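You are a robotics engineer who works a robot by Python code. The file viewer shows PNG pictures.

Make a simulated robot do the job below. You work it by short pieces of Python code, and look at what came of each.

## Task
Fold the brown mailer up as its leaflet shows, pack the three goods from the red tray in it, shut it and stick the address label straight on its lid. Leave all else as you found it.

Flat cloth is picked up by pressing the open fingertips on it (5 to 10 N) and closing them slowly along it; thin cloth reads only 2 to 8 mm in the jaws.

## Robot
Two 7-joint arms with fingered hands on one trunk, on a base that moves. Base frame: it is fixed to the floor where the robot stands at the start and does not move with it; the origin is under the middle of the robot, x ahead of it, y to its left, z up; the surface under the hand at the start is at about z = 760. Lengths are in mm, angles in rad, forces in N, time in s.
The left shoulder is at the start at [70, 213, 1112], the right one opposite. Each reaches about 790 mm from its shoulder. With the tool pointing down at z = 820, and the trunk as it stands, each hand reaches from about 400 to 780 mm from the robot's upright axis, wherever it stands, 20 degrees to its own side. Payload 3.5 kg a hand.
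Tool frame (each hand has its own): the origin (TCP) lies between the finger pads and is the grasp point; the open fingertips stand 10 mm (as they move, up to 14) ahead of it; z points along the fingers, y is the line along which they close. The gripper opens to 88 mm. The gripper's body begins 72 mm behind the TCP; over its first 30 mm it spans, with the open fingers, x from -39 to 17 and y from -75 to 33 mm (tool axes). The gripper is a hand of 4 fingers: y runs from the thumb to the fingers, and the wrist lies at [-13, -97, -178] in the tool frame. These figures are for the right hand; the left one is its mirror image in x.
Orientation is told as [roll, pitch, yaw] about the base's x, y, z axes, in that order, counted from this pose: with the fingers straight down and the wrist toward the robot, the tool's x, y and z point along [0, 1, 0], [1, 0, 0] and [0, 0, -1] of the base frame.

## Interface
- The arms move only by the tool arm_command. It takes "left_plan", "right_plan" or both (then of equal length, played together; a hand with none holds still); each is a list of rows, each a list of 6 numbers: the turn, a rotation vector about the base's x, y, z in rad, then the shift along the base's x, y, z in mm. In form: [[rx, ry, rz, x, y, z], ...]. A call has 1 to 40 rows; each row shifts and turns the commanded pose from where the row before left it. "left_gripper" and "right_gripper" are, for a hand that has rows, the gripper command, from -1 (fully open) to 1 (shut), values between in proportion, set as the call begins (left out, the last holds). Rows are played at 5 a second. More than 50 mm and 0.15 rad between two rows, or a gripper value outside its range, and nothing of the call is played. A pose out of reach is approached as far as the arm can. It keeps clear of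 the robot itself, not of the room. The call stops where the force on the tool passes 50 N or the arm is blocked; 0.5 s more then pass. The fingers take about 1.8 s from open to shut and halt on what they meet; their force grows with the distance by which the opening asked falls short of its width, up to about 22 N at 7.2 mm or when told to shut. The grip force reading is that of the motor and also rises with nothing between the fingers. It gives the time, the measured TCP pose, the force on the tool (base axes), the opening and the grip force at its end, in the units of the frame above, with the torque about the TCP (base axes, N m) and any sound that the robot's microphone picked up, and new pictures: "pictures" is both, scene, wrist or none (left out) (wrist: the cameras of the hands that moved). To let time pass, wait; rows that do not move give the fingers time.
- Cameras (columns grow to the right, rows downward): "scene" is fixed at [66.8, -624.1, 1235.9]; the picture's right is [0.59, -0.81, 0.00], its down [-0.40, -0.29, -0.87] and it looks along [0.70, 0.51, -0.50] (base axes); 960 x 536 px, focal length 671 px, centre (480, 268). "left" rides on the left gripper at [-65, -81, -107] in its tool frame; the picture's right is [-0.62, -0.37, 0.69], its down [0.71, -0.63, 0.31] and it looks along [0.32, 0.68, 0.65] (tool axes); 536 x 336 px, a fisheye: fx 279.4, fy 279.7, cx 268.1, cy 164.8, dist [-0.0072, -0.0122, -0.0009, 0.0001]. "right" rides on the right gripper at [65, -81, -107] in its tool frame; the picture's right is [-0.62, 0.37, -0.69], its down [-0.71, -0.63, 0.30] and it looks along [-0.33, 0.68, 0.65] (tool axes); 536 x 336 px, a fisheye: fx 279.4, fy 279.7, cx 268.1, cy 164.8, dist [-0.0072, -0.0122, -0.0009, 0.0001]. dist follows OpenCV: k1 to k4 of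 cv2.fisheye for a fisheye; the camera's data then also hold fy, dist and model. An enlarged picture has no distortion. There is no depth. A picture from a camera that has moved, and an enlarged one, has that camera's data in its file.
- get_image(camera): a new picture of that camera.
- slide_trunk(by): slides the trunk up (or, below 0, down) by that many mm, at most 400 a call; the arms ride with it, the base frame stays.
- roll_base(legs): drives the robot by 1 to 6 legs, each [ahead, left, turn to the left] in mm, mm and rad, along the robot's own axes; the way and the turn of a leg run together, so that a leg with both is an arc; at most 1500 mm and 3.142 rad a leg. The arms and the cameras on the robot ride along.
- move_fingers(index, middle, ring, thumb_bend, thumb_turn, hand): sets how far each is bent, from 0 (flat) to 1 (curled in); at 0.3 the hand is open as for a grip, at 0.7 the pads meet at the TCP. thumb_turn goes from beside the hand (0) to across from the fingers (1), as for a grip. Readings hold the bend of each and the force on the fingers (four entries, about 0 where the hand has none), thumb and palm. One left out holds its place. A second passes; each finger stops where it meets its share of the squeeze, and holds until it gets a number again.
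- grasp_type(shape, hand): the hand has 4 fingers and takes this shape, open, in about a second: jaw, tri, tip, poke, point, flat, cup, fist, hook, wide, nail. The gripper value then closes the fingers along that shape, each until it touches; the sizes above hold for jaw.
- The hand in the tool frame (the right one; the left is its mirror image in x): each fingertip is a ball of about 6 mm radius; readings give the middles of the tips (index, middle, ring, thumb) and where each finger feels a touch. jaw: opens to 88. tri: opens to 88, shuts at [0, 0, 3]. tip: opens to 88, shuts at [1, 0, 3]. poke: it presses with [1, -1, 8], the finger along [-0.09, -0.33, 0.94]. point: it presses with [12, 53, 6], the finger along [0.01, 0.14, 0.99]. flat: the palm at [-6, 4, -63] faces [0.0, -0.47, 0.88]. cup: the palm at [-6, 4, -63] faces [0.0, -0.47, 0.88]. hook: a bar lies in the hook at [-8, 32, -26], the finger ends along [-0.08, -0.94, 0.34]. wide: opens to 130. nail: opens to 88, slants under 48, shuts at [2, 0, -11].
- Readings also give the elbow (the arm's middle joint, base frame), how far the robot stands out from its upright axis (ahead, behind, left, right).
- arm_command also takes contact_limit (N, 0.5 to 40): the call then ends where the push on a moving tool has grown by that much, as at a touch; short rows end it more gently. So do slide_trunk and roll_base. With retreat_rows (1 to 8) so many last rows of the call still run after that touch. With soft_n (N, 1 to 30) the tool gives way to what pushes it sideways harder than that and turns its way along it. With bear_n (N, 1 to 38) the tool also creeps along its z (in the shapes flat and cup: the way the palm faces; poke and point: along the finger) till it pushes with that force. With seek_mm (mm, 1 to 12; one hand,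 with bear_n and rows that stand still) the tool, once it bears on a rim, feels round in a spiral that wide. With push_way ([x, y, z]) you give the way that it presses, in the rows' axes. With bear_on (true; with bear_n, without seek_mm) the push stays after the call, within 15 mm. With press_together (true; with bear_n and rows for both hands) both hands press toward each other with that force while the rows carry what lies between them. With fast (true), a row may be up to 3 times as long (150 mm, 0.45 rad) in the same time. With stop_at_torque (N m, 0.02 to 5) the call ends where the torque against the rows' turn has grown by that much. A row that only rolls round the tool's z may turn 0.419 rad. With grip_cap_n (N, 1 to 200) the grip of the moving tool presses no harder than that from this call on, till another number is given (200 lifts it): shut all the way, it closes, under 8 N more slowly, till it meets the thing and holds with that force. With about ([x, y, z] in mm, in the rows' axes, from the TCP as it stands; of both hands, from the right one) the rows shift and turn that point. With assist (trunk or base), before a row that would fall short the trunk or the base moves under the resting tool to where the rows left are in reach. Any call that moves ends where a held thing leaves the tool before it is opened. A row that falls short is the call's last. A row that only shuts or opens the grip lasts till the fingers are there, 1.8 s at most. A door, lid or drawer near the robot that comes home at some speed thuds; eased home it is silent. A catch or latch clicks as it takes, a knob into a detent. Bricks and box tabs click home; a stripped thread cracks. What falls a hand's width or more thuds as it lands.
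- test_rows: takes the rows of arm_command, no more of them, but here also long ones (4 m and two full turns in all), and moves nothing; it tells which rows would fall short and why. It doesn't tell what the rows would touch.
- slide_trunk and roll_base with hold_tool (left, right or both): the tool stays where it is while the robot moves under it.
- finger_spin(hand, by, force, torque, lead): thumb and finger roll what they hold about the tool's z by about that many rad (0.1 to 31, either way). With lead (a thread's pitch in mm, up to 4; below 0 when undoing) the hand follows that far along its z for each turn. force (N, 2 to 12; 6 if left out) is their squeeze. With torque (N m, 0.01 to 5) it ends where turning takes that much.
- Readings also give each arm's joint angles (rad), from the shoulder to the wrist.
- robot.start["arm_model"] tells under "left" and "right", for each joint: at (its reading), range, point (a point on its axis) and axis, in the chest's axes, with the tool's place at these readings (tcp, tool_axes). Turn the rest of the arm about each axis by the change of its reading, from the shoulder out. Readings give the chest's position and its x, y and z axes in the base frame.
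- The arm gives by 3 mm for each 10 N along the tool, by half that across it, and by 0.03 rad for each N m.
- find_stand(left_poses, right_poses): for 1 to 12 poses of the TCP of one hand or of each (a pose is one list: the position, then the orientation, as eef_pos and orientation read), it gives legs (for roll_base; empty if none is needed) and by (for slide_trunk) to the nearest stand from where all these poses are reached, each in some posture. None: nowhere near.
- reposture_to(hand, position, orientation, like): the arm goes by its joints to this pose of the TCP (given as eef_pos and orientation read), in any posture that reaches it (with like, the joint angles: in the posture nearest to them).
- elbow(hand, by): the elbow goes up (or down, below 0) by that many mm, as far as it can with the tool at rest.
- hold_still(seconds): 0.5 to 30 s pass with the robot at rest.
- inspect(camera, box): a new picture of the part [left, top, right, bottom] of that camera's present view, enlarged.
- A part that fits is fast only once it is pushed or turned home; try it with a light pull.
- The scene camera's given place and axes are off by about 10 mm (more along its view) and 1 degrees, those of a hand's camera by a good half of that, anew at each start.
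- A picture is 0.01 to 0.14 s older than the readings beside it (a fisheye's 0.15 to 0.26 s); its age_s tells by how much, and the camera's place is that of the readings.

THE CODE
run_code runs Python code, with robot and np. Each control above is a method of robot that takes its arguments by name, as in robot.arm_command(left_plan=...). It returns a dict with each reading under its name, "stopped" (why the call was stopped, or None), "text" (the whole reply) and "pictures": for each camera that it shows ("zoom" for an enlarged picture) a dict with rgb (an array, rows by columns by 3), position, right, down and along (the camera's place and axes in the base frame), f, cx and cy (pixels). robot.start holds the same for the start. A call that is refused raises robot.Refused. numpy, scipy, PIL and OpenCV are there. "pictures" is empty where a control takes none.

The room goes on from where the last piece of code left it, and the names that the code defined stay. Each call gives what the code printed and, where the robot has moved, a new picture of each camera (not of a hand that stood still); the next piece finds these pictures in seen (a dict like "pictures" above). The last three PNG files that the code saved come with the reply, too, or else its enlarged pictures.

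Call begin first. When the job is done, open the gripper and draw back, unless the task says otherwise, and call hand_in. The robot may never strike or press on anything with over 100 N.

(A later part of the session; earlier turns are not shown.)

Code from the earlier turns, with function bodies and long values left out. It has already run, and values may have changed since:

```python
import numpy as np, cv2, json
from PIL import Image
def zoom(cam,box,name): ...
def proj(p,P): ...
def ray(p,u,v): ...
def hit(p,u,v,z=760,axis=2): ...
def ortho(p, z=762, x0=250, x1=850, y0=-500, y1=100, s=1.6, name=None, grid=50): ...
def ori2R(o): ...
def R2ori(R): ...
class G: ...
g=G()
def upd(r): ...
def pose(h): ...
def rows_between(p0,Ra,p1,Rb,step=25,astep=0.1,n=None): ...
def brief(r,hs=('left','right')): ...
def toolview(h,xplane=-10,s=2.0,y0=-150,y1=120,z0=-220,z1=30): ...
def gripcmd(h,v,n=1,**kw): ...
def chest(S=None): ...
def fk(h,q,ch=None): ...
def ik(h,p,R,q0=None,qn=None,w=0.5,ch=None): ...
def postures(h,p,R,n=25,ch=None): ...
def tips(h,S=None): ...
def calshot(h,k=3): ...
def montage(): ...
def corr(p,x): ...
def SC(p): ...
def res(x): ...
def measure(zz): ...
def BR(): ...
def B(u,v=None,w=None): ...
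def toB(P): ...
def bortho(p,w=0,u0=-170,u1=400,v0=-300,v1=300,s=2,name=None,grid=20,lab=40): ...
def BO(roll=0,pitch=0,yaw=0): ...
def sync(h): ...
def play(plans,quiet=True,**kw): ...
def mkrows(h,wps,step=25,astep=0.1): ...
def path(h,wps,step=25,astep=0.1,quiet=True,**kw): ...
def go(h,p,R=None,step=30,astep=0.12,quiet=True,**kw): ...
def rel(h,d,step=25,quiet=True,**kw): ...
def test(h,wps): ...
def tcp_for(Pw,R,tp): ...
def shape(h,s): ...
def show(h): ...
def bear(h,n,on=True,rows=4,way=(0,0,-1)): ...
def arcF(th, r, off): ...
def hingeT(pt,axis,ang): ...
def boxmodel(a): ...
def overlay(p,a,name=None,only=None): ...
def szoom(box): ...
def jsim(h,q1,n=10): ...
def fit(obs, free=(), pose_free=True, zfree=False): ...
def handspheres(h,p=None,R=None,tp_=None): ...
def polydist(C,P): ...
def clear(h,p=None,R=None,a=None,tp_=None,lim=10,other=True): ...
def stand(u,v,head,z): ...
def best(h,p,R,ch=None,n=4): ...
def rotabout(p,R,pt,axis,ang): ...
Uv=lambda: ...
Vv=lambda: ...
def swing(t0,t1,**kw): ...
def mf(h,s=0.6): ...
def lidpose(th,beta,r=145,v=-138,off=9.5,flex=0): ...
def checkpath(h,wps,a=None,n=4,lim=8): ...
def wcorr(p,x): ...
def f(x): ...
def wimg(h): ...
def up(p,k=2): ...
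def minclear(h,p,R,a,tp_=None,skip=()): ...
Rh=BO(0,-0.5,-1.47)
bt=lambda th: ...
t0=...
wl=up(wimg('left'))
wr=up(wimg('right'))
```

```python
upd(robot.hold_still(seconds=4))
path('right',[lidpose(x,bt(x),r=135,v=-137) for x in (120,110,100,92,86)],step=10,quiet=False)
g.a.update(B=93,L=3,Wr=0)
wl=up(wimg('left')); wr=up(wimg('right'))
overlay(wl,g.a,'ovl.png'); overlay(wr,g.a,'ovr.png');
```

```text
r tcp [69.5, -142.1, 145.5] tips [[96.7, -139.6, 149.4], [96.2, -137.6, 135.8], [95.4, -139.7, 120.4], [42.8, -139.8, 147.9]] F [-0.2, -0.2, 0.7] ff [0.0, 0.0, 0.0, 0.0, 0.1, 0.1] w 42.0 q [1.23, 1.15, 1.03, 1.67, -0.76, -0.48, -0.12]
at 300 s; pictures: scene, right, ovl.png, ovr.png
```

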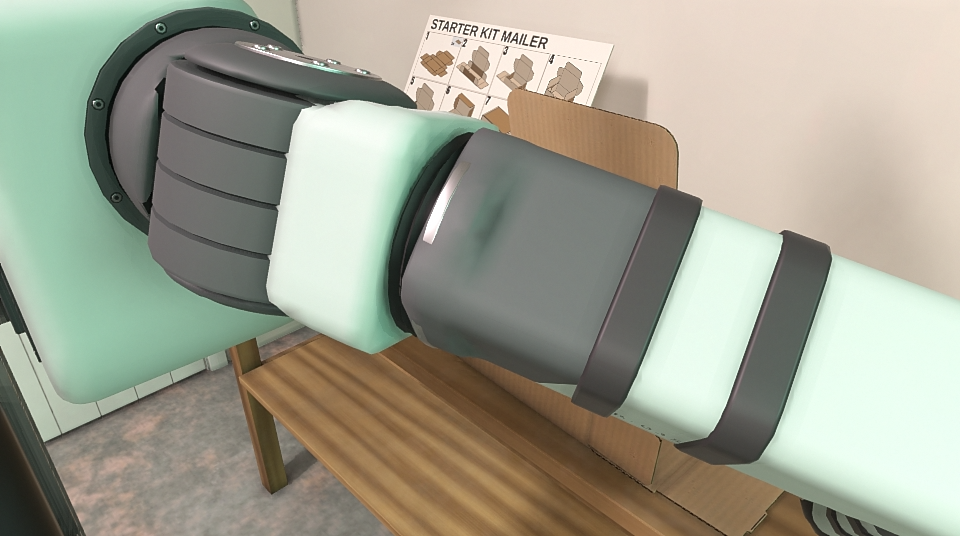

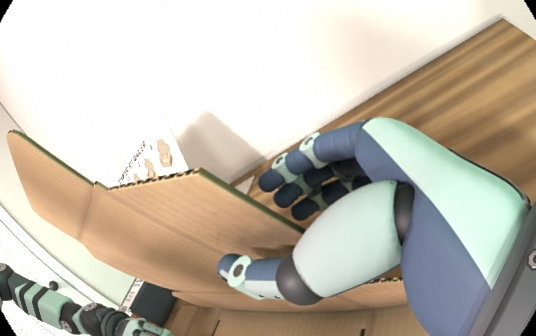

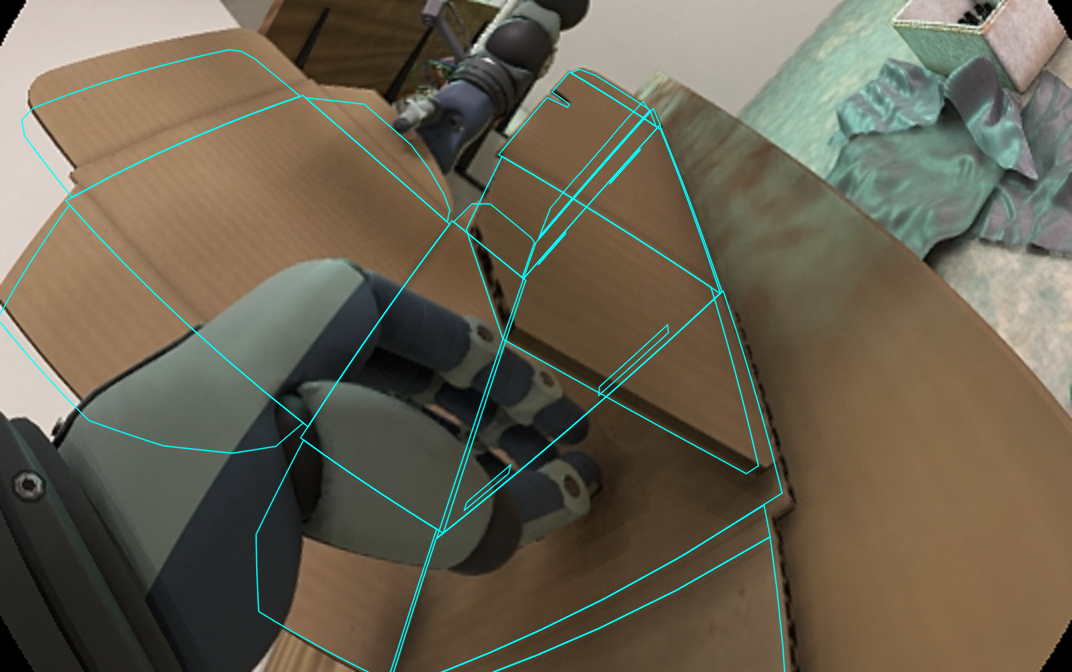

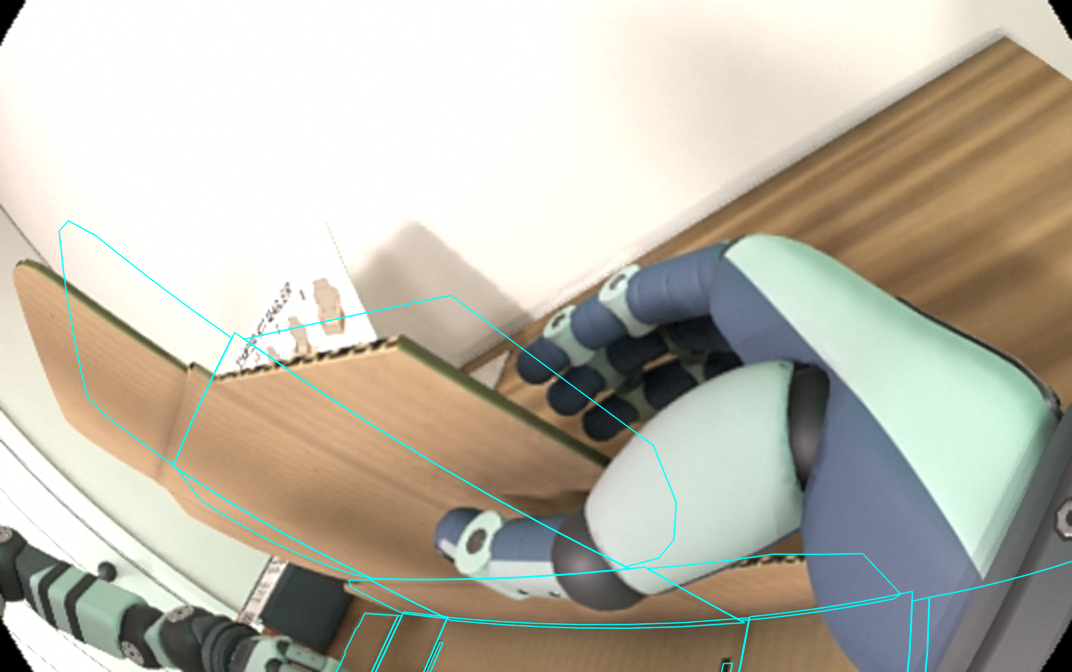

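```python
p_,R_=lidpose(93,3,r=135,v=-137); go('right',p_,R_,step=10)
rel('right',(-10,-85,0),step=15)
path('right',[(B(40,-290,150),BO(0,-0.1,0.3))],quiet=False)
r=upd(robot.slide_trunk(by=70,hold_tool='both')); sync('right')
path('right',[(B(60,-320,170),BO(0,0,0.9))],quiet=False); show('left')
z=szoom([340,60,900,536]); overlay(z,g.a,'ov.png');
z1=szoom([560,290,860,536]); overlay(z1,g.a,'ov1.png');
```

```text
r tcp [39.6, -289.8, 150.5] tips [[63.7, -276.5, 150.3], [68.3, -289.4, 149.4], [72.8, -303.9, 152.8], [14.3, -297.4, 145.5]] F [1.1, -1.3, -0.4] ff [0.0, 0.0, 0.1, 0.1, 0.0, 0.0] w 42.0 q [2.13, 1.51, 1.03, 2.09, 0.84, 0.14, -1.36]
r tcp [62.1, -318.2, 168.9] tips [[74.4, -293.8, 166.0], [85.4, -301.9, 165.2], [97.5, -311.2, 168.6], [45.1, -338.9, 166.5]] F [0.2, 0.4, -0.3] ff [0.0, 0.0, 0.0, 0.0, 0.0, 0.0] w 42.0 q [2.01, 1.26, 0.89, 1.6, 0.71, -0.45, -2.0]
l tcp [-22.6, 150.5, 12.5] tips [[-26.1, 141.6, 13.4], [-12.8, 143.8, 13.6], [2.2, 147.5, 17.6], [-22.8, 155.9, 7.1]] F [-1.3, 2.5, 22.1] ff [0.1, 0.1, 0.0, 0.0, 22.4, 0.0] w 5.0 q [1.35, 0.78, 0.59, 1.67, -0.56, -0.37, -2.05]
at 311 s; pictures: scene, right, ov.png, ov1.png
```

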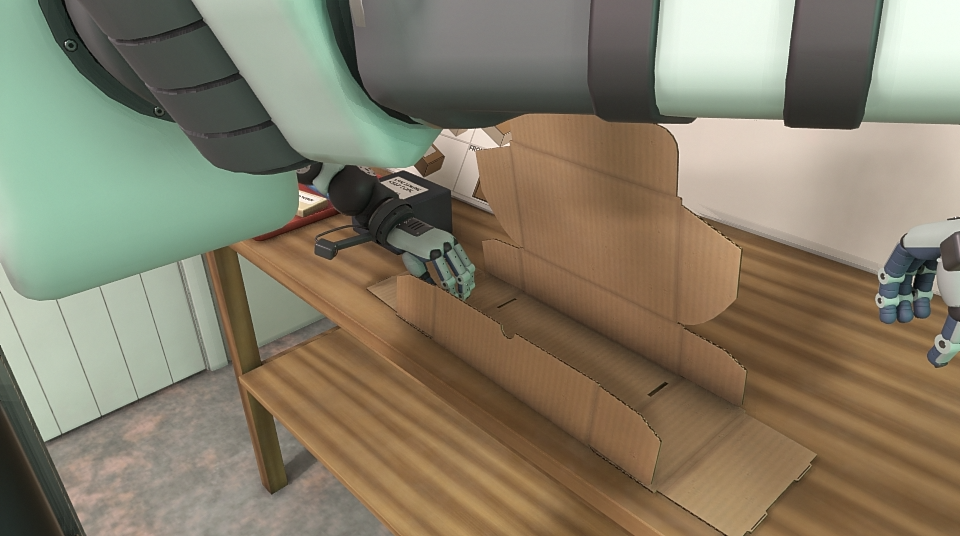

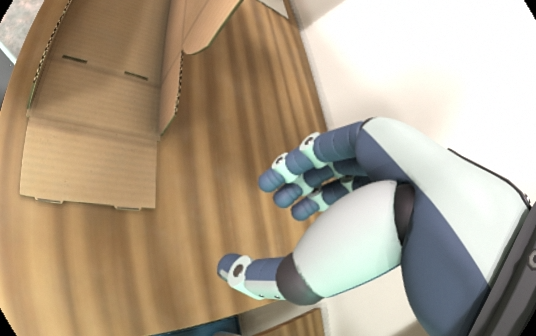

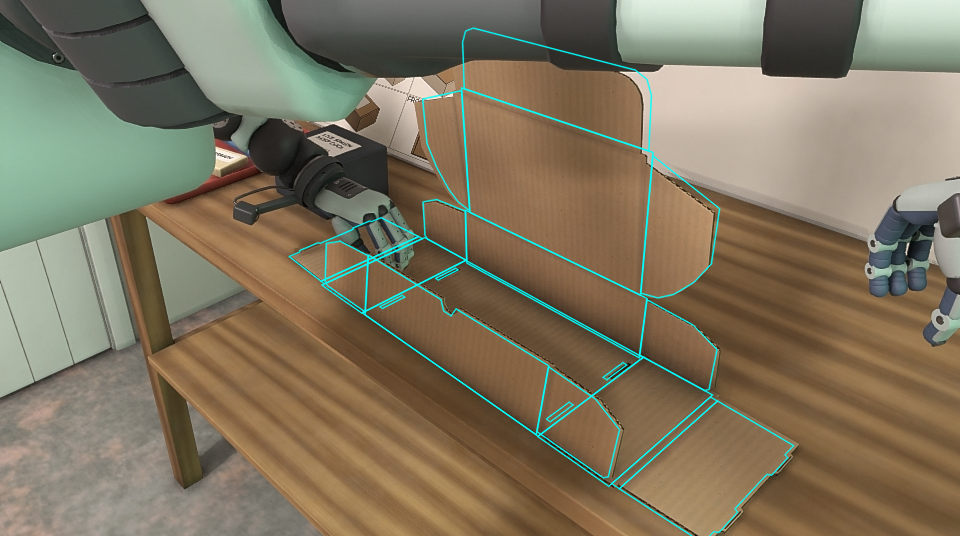

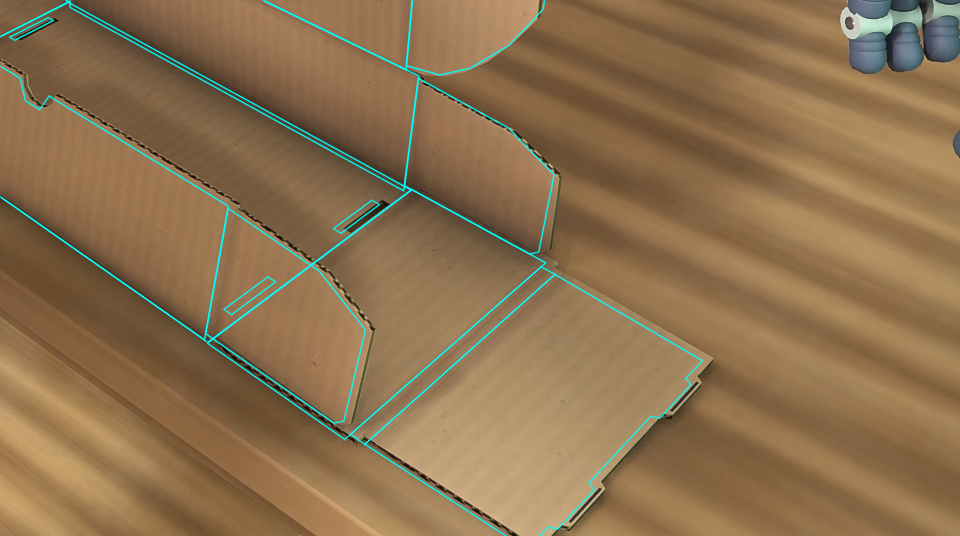

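```python
fit([(z1,'slot0r',None,(366,217)),(z1,'slot0l',None,(41,29)),(z1,'Ir',2,(712,359)),(z1,'Or',3,(356,439)),(z1,'eBr',3,(556,176)),(z1,'eBr',5,(421,79)),(z1,'eFr',3,(373,328)),(z1,'F',1,(240,205)),(z,'L',1,(643,152)),(z,'Wl',5,(415,100))],free=('B','F','L','eFr','eBr'))
overlay(z1,g.a,'ov1.png');
```

```text
bc [ 612.7 -324.4  763. ] yaw -12.40 {'B': np.float64(96.4), 'F': np.float64(97.7), 'L': np.float64(3.3), 'eFr': np.float64(-1.8), 'eBr': np.float64(0.8)} res [-1.1 -1.5 -2.5 -0.9 -0.9 -1.1 -0.5 -1.1  0.3  0.3 -0.4  0.6  0.2  0.3
 -0.4 -0.7  3.4  5.2  1.9  2.6]
at 311 s; pictures: ov1.png
```

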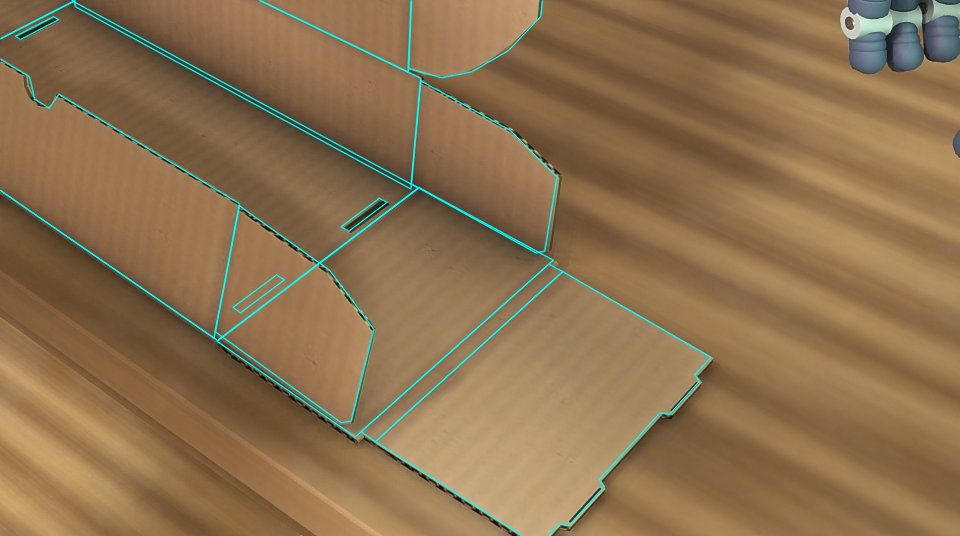

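```python
r=upd(robot.elbow(hand='right',by=70)); print(r['right_joint angles'],r['right_elbow']); sync('right')
sync('left'); rel('left',(0,0,12),step=6); sync('left'); go('left',B(-20,140,35),BO(0,-0.2,-1.5)); gripcmd('left',-0.3)
path('left',[(B(-18,68,35),BO(0,0,-1.5))]); clear('left',lim=15); go('left',B(-18,68,12),step=8); bear('left',16,rows=8)
gripcmd('right',-1)
Rr=BO(0,0,0)
wp=[(B(-10,-230,140),BO(0,0,0.3)),(B(-8,-70,120),Rr),(B(-8,-70,57),Rr)]
checkpath('right',wp+[(B(-27,-70,57),Rr),(B(0,-70,38),Rr),(B(20,-70,38),Rr)],n=2)
```

```text
[2.389, 0.984, 0.103, 1.655, 0.112, -0.538, -1.686] [304.1, -666.2, 1296.1]
table tip1 25 | hand f2-f0 319
l tcp [-19.2, 68.3, 10.2] tips [[-22.4, 32.2, 7.7], [-7.6, 36.3, 7.5], [5.9, 34.6, 10.0], [-21.7, 103.9, 6.5]] F [-2.5, 1.8, 16.1] ff [0.0, 10.1, 0.1, 0.0, 6.5, 0.1] w 59.5 q [1.64, 0.31, 0.61, 1.77, -0.02, 0.02, -1.7]
table tip1 148 | hand tip0-f2 274
table tip1 134 | hand tip0-f2 237
Wr:f0 1,f1 -1,f2 -4,tip2 7 | table tip1 124 | hand tip0-f2 168
L:f0 0,f1 0,f2 -1 | table tip1 114 | hand tip0-f2 104
L:f0 5,f1 6,f2 5 | table tip1 82 | hand tip0-f2 87
F:thumb 6,tip3 3 | table tip1 50 | hand tip0-f2 77
F:thumb -2,tip3 -6 | table tip1 50 | hand tip0-f2 74
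F:thumb -1,tip3 3 | table tip1 50 | hand tip0-f2 73
F:thumb 0,tip3 -1 | table tip1 41 | hand tip0-f2 74
B:f0 7,f1 7,f2 6 | L:f0 6,f1 6,f2 5 | table tip1 32 | hand cam-palm 72
B:f0 -3,tip0 6,f1 -3,tip1 5,f2 -3,tip2 5 | L:f0 -4,f1 -4,f2 -4 | table tip1 32 | hand cam-palm 67
B:f0 -7,tip0 -4,f1 -7,tip1 -5,f2 -7,tip2 -5 | L:f0 -6,f1 -6,f2 -7 | Wr:f2 7 | table tip1 32 | hand cam-palm 63
every row is in reach
at 326 s; pictures: scene, right, left
```

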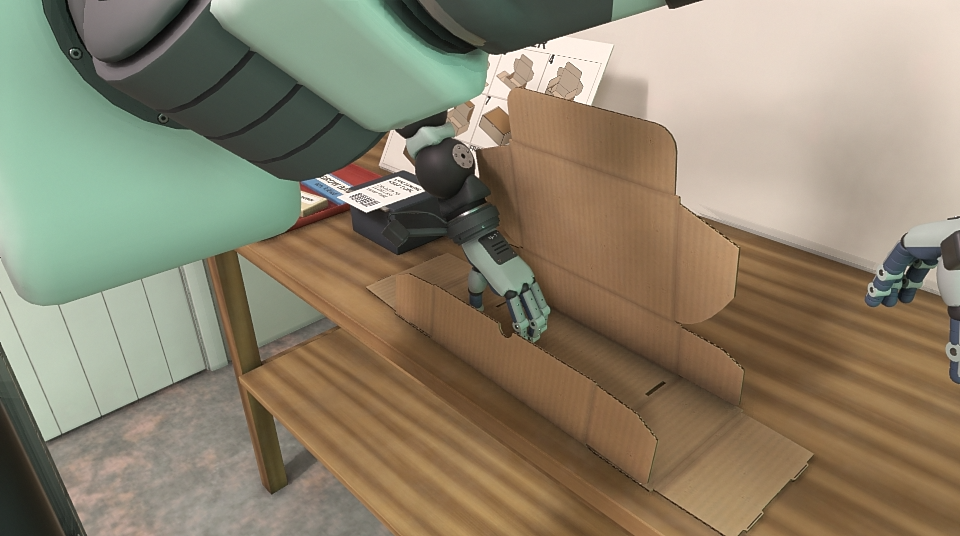

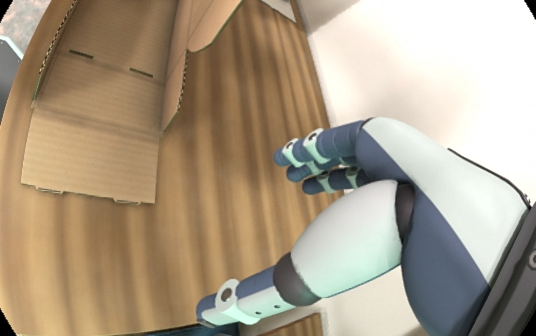

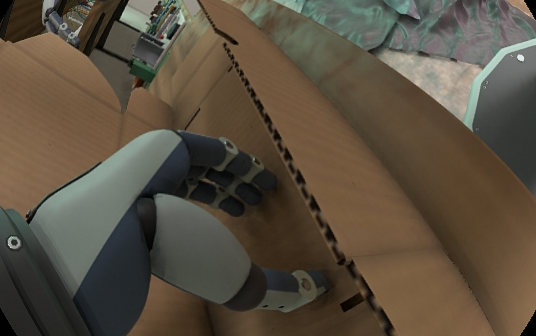

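```python
def findslots(p,rad=14):
    out=[]
    for nm,su,sv in (('slot0r',40.75,-115.75),('slot1r',-40.75,-115.75),('slot0l',40.75,115.75),('slot1l',-40.75,115.75)):
        uv=proj(p,B(su,sv,0)); H_,W_=p['rgb'].shape[:2]
        if not(15<uv[0]<W_-15 and 15<uv[1]<H_-15): continue
        im=bortho(p,u0=su-18-rad,u1=su+18+rad,v0=sv-rad,v1=sv+rad,s=3,grid=0).astype(float)
        gr=im.mean(2); bg=cv2.medianBlur(gr.astype(np.uint8),41).astype(float); m=(gr<0.72*bg).astype(np.uint8)
        n_,lab_,st,cen=cv2.connectedComponentsWithStats(m)
        ok=[i for i in range(1,n_) if 84<st[i,3]<110 and st[i,2]<30 and st[i,4]>450 and st[i,0]>0 and st[i,1]>0 and st[i,1]+st[i,3]<gr.shape[0] and st[i,0]+st[i,2]<gr.shape[1]]
        if len(ok)!=1: continue
        i=ok[0]; cx_=st[i,0]+st[i,2]/2-.5; cy_=st[i,1]+st[i,3]/2-.5
        out.append((p,nm,None,proj(p,B(su+18+rad-cy_/3,sv+rad-cx_/3,0))))
    return out
def refit(extra=()):
    z=szoom([440,230,760,470]); ob=findslots(z); print([o[1] for o in ob])
    for h in extra:
        o2=findslots(up(wimg(h))); print(h,[o[1] for o in o2]); ob+=o2
    if len({o[1] for o in ob})>=2: fit(ob)
    return z
z=refit(); overlay(z,g.a,'ov.png')
gripcmd('right',-0.3)
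wp=[(B(-15,-230,140),BO(0,0,0.3)),(B(-20,-70,110),Rr),(B(-20,-70,57),Rr)]
path('right',wp,quiet=False); clear('right')
```

```text
['slot0r']
r tcp [-21.4, -69.9, 57.0] tips [[13.7, -64.9, 54.3], [13.6, -79.1, 53.6], [15.5, -93.4, 56.2], [-56.4, -69.8, 54.7]] F [-1.0, -0.1, -1.1] ff [0.1, 0.0, 0.0, 0.1, 0.0, 0.0] w 56.9 q [1.87, 0.1, 0.53, 2.21, 0.74, 0.87, 0.3]
F:thumb 4,tip3 5 | table tip1 50 | hand tip0-f2 72
at 333 s; pictures: scene, right, ov.png
```

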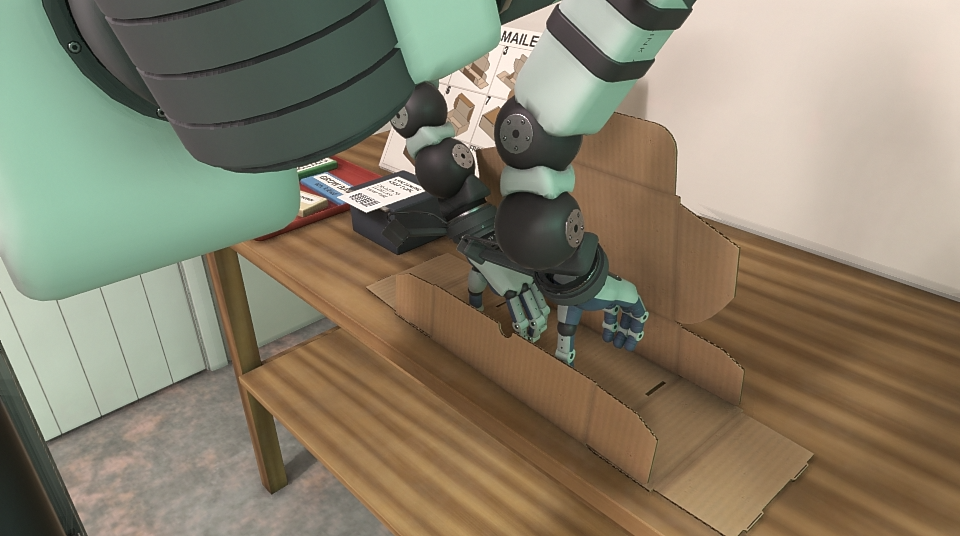

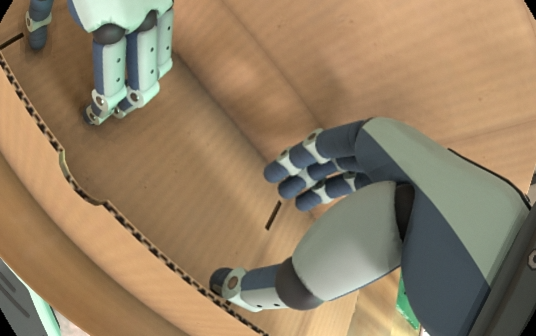

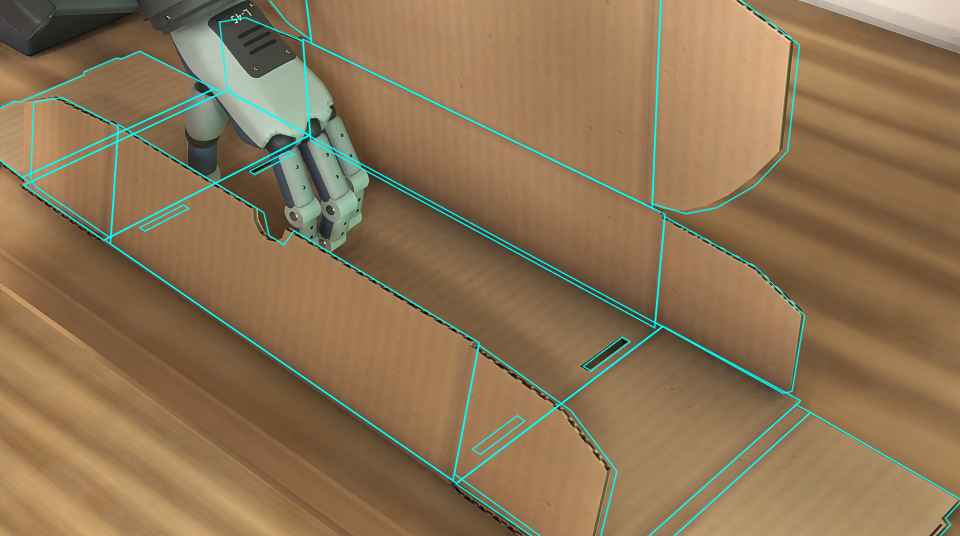

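```python
zb=[560,290,860,536]
def lean(z):
    # angles of front and back walls from their top right corners, by overlay search
    return z
go('right',B(-40,-70,56),step=4); print(mf('right',1.5)); show('right')
za=szoom(zb); g.a['F']=85; ia=overlay(za,g.a)
go('right',B(-5,-70,40),step=8); go('right',B(12,-70,38),step=4); print(mf('right')); go('right',B(26,-70,38),step=4); print(mf('right',1.5)); show('right')
zb_=szoom(zb); g.a.update(F=90,B=85); ib=overlay(zb_,g.a)
go('right',B(-12,-70,50),step=6)
zc=szoom(zb); g.a.update(F=90,B=90); overlay(zc,g.a,'ov3.png')
Image.fromarray(ia).save('ov1.png'); Image.fromarray(ib).save('ov2.png')
```

```text
[0.79 0.12 0.14]
r tcp [-40.5, -72.2, 55.6] tips [[-5.3, -67.3, 52.9], [-5.4, -81.5, 52.2], [-3.6, -95.7, 54.8], [-75.8, -72.4, 52.4]] F [1.0, 0.0, -0.1] ff [0.0, 0.0, 0.0, 0.0, 1.1, 0.1] w 57.2 q [1.85, 0.06, 0.53, 2.26, 0.83, 0.93, 0.42]
[-0.13  0.18  0.1 ]
[-0.24 -0.27  0.  ]
r tcp [25.7, -69.8, 36.7] tips [[60.9, -64.8, 34.1], [60.8, -79.0, 33.4], [62.6, -93.3, 36.0], [-9.5, -69.8, 35.4]] F [0.7, 1.2, 0.1] ff [0.0, 0.0, 0.0, 0.0, 0.1, 0.0] w 56.8 q [1.83, 0.13, 0.48, 2.01, 0.55, 0.77, 0.06]
at 344 s; pictures: scene, right, ov3.png, ov1.png, ov2.png
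```

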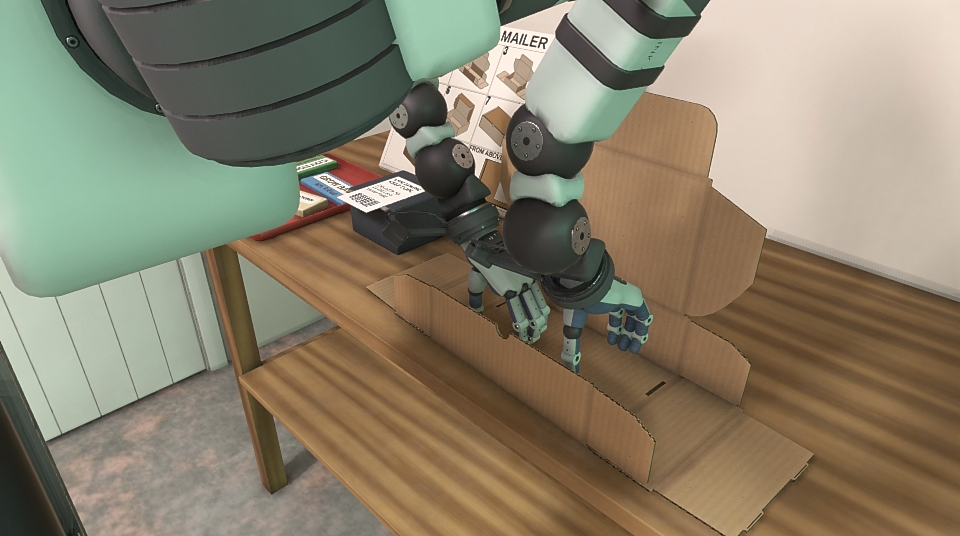

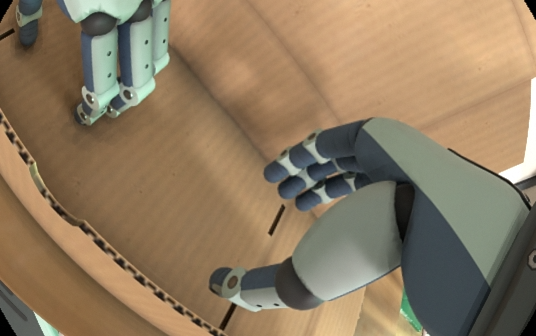

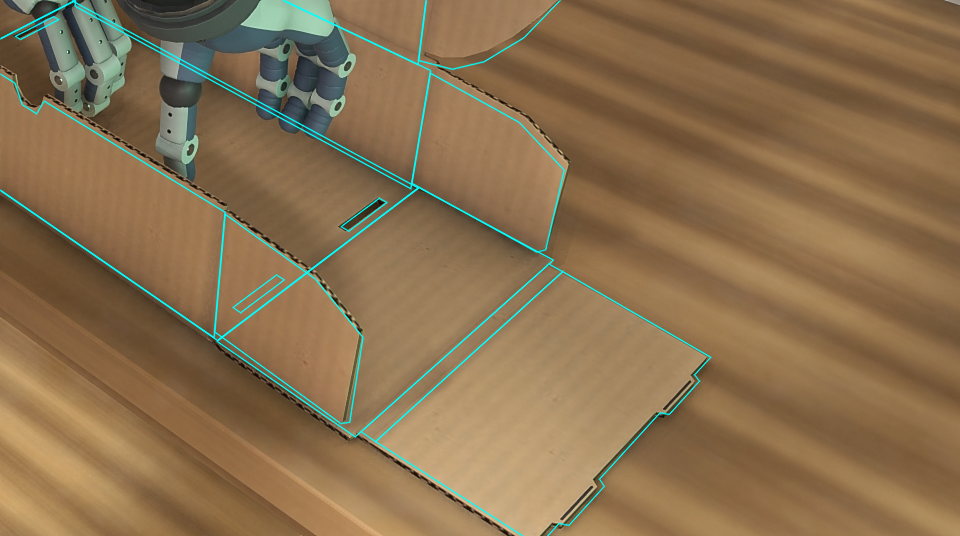

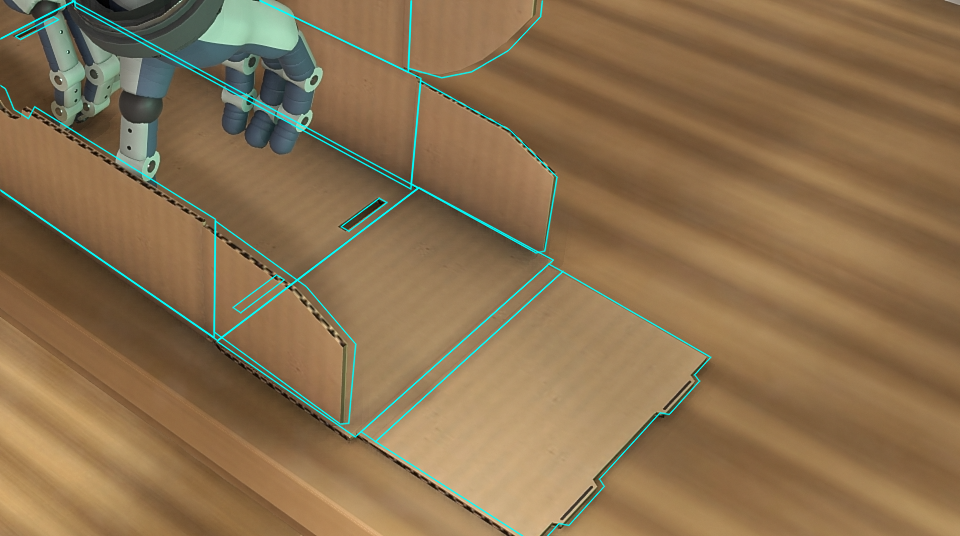

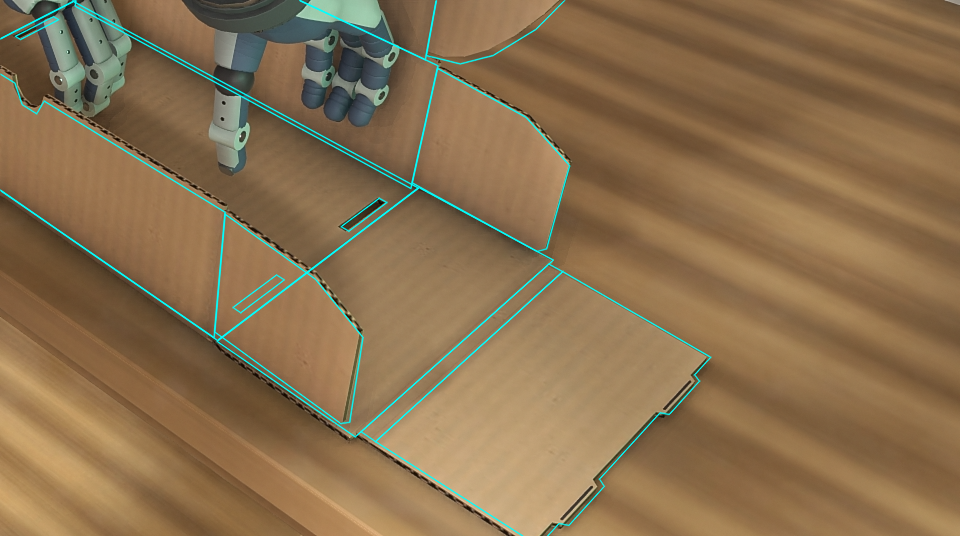

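```python
g.a.update(F=92,B=85,L=0,eFr=0,eBr=0)
path('right',[(B(-15,-80,110),Rr),(B(-10,-220,120),BO(0,-0.2,0.9))]); gripcmd('right',0.92); print(g.S['right_fingertips'])
def pnormal(P,k):
    n=np.cross(P[1]-P[0],P[-1]-P[0]); n/=np.linalg.norm(n)
    P0=boxmodel({})[k]; n0=np.cross(P0[1]-P0[0],P0[-1]-P0[0])
    return n*np.sign(n0[2])   # points to the inner (printed-free, top) side
def contact(h,R,k,a,Pn,tp_=None,gap=0,side=-1):
    P=boxmodel(a)[k]; n=pnormal(P,k); Pm=P-1.5*n
    Pn=np.array(Pn,float); Pn=Pn-n*((Pn-Pm[0])@n)
    C,r_,nm=handspheres(h,B(Pn),R,tp_); Cb=toB(C)
    s_=70.
    for it in range(60):
        d=polydist(Cb+side*n*s_,Pm)-r_-1.5-gap; m=d.min()
        if m<0.05: break
        s_-=m
    return B(Pn+side*n*s_),R,nm[d.argmin()]
def earpt(k,a,r,w):
    P=boxmodel(a)[k]; e=P[1]-P[0]; e/=np.linalg.norm(e); up_=P[5]-P[0]; up_/=np.linalg.norm(up_)
    return P[0]+e*r+up_*(w-3)
def earplan(h,k,phis,Rfun,rfun,w=48,verbose=True):
    out=[]
    for ph in phis:
        a=dict(g.a); a[k]=ph; R=Rfun(ph)
        p,R,who=contact(h,R,k,a,earpt(k,a,rfun(ph),w)); out.append((p,R))
        if verbose: print(ph,toB(p).round(),who,minclear(h,p,R,a,skip=(k,)),round(best(h,p,R,n=2)[0],2))
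    return out
phis=(0,20,40,60,80,100,120)
wB=earplan('right','eBr',phis,lambda ph:BO(0,np.interp(ph,[0,60,120],[-0.4,-0.5,-0.7]),1.4),lambda ph:np.interp(ph,[0,40,120],[58,55,62]))
g.a['eBr']=90
wF=earplan('right','eFr',phis,lambda ph:BO(0,np.interp(ph,[0,60,120],[-0.5,-0.6,-0.7]),np.interp(ph,[0,120],[0.6,1.7])),lambda ph:np.interp(ph,[0,120],[48,42]))
g.a['eBr']=0
```

```text
[[5.7, 6.8, 3.1], [-8.7, 7.0, 3.5], [-23.5, 7.5, 1.0], [0.0, -8.9, 2.2]]
0 [  97. -177.   46.] f0 (np.float64(3.1), 'Wr:f0') 0.99
20 [  81. -179.   47.] f0 (np.float64(8.9), 'Wr:f1') 1.03
40 [  64. -176.   48.] f0 (np.float64(9.3), 'Wr:f2') 1.0
60 [  44. -166.   50.] f0 (np.float64(6.2), 'Wr:f2') 0.98
80 [  28. -149.   52.] f0 (np.float64(19.8), 'Wr:f2') 0.92
100 [  20. -126.   52.] f1 (np.float64(28.6), 'Wr:f2') 0.87
120 [  16. -109.   53.] f2 (np.float64(25.4), 'eFr:cam') 0.8
0 [-106. -167.   48.] f2 (np.float64(34.3), 'F:f0') 0.35
20 [ -85. -172.   47.] f2 (np.float64(31.9), 'F:f0') 0.49
40 [ -63. -169.   47.] f2 (np.float64(30.0), 'F:f0') 0.63
60 [ -46. -158.   46.] f1 (np.float64(28.8), 'F:f0') 0.78
80 [ -36. -144.   46.] f0 (np.float64(23.7), 'eBr:f2') 0.85
100 [ -30. -130.   45.] f0 (np.float64(8.7), 'eBr:f2') 0.85
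120 [ -30. -114.   45.] f0 (np.float64(13.9), 'eBr:tip2') 0.89
at 351 s; pictures: scene, right
```

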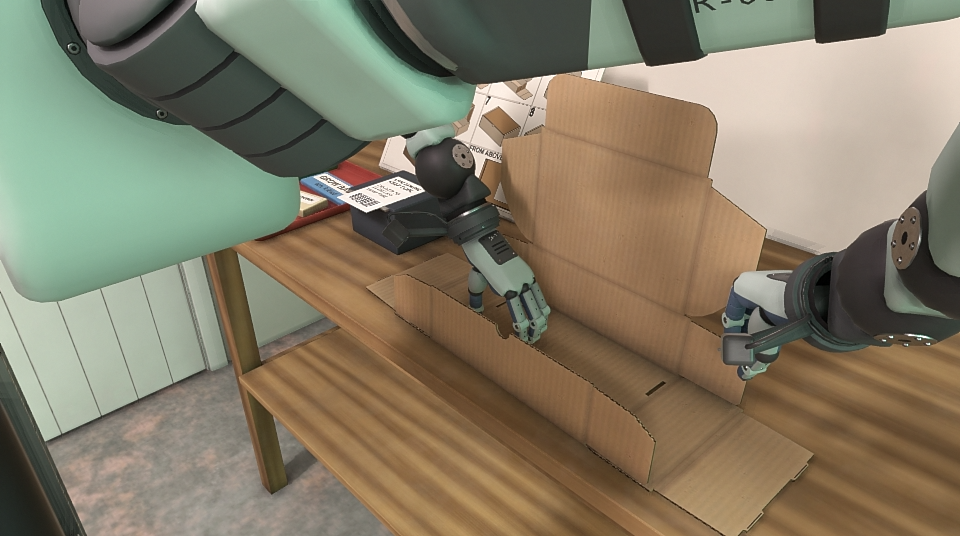

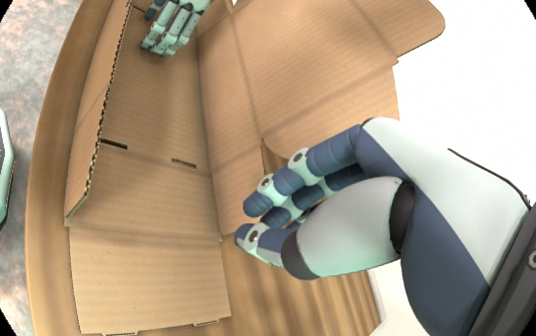

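```python
pre=[(B(20,-235,80),wB[0][1]),(B(85,-225,55),None),(B(108,-205,48),None),(B(108,-178,46),None)]
test('right',pre+wB)
path('right',pre,step=20,quiet=False)
if g.ok:
  for i,w_ in enumerate(wB):
    path('right',[w_],step=7,quiet=False,contact_limit=5)
    if not g.ok: break
z=szoom(zb); g.a.update(eBr=120,B=91); overlay(z,g.a,'ov1.png')
upd(robot.hold_still(seconds=3))
path('right',wB[-2:-5:-1],step=8); rel('right',(-10,-30,10))
z=szoom(zb); g.a.update(eBr=90,B=91); overlay(z,g.a,'ov2.png');
```

```text
every row is in reach
r tcp [108.3, -178.8, 44.8] tips [[103.9, -170.5, 44.6], [118.2, -172.6, 44.3], [132.7, -175.6, 46.7], [107.0, -186.0, 39.3]] F [-0.6, 0.3, 0.6] ff [0.0, 0.1, 0.0, 0.0, 0.0, 0.0] w 3.7 q [1.35, 0.7, 0.74, 0.92, -0.53, -0.98, -1.69]
r tcp [96.8, -178.0, 46.5] tips [[92.4, -169.7, 46.3], [106.7, -171.8, 46.0], [121.2, -174.9, 48.5], [95.5, -185.3, 41.0]] F [-0.7, -0.1, -0.3] ff [0.0, 0.1, 0.1, 0.1, 0.1, 0.0] w 3.7 q [1.39, 0.72, 0.68, 1.02, -0.55, -0.93, -1.71]
r tcp [81.7, -178.2, 47.1] tips [[77.4, -169.8, 47.1], [91.6, -172.0, 46.9], [106.1, -175.1, 49.4], [80.5, -185.3, 41.4]] F [0.0, 0.4, 0.3] ff [0.4, 0.1, 0.0, 0.1, 0.0, 0.0] w 3.8 q [1.4, 0.77, 0.66, 1.09, -0.58, -0.91, -1.74]
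r tcp [65.3, -175.5, 48.4] tips [[61.9, -166.4, 48.6], [75.2, -169.4, 48.4], [89.7, -172.6, 50.9], [64.1, -182.4, 42.4]] F [2.8, -0.6, 0.0] ff [2.3, 0.1, 0.0, 0.1, 0.1, 0.0] w 2.9 q [1.41, 0.81, 0.63, 1.17, -0.61, -0.88, -1.76]
r tcp [45.4, -167.6, 50.5] tips [[41.4, -159.0, 50.9], [55.4, -161.5, 50.8], [69.8, -164.8, 53.3], [44.2, -174.3, 44.3]] F [5.1, -4.3, 0.1] ff [5.8, 0.0, 0.1, 0.0, 0.0, 0.0] w 4.0 q [1.44, 0.84, 0.59, 1.28, -0.63, -0.83, -1.79]
  >> stopped in row 4 (right hand): the force on the tool changed by as much as was asked; the commanded pose now lies on the row's line, as far along as the tool got
r tcp [34.9, -155.1, 54.0] tips [[31.7, -141.6, 56.3], [44.8, -149.0, 54.8], [59.2, -152.6, 57.2], [33.8, -161.4, 47.5]] F [2.8, -1.3, 0.2] ff [2.4, 0.0, 0.1, 0.1, 0.1, 0.0] w 3.6 q [1.4, 0.88, 0.66, 1.32, -0.61, -0.82, -1.85]
at 367 s; pictures: scene, right, left, ov1.png, ov2.png
```

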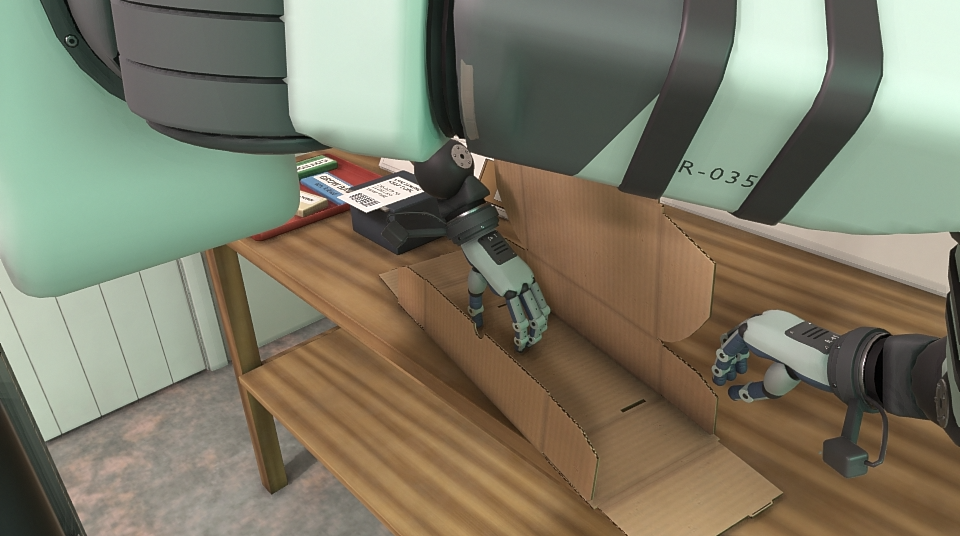

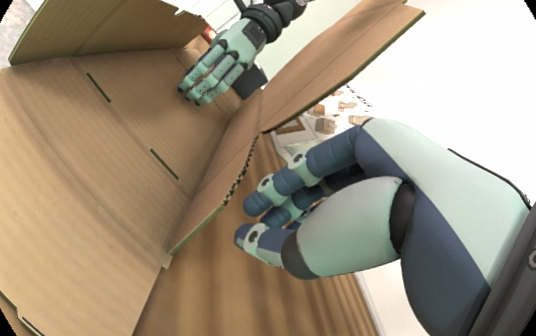

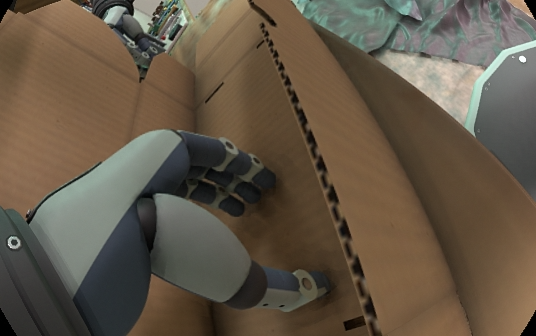

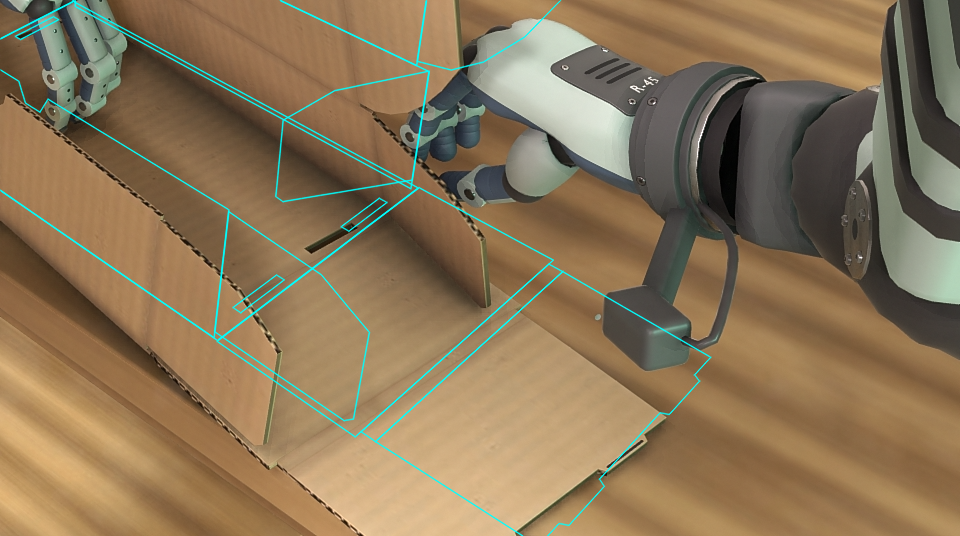

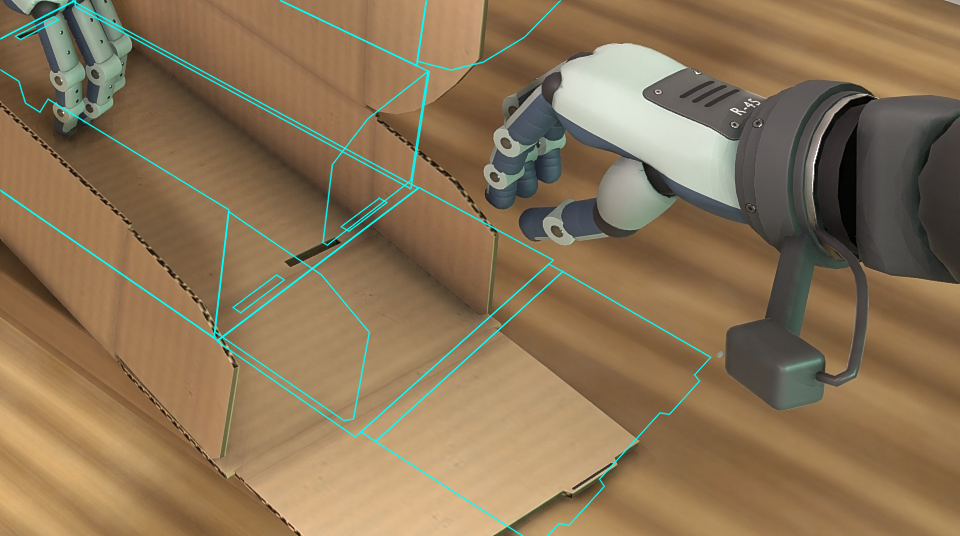

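```python
class Stop(Exception): pass
def must(r=None):
    if not g.ok: raise Stop('stopped')
rel('right',(10,-50,50))
z1=szoom([520,290,820,536]); Image.fromarray(z1['rgb']).save('a.png')
z=szoom([340,140,860,536]); Image.fromarray(z['rgb']).save('b.png')
```

```text
at 368 s; pictures: scene, right, left, a.png, b.png
```

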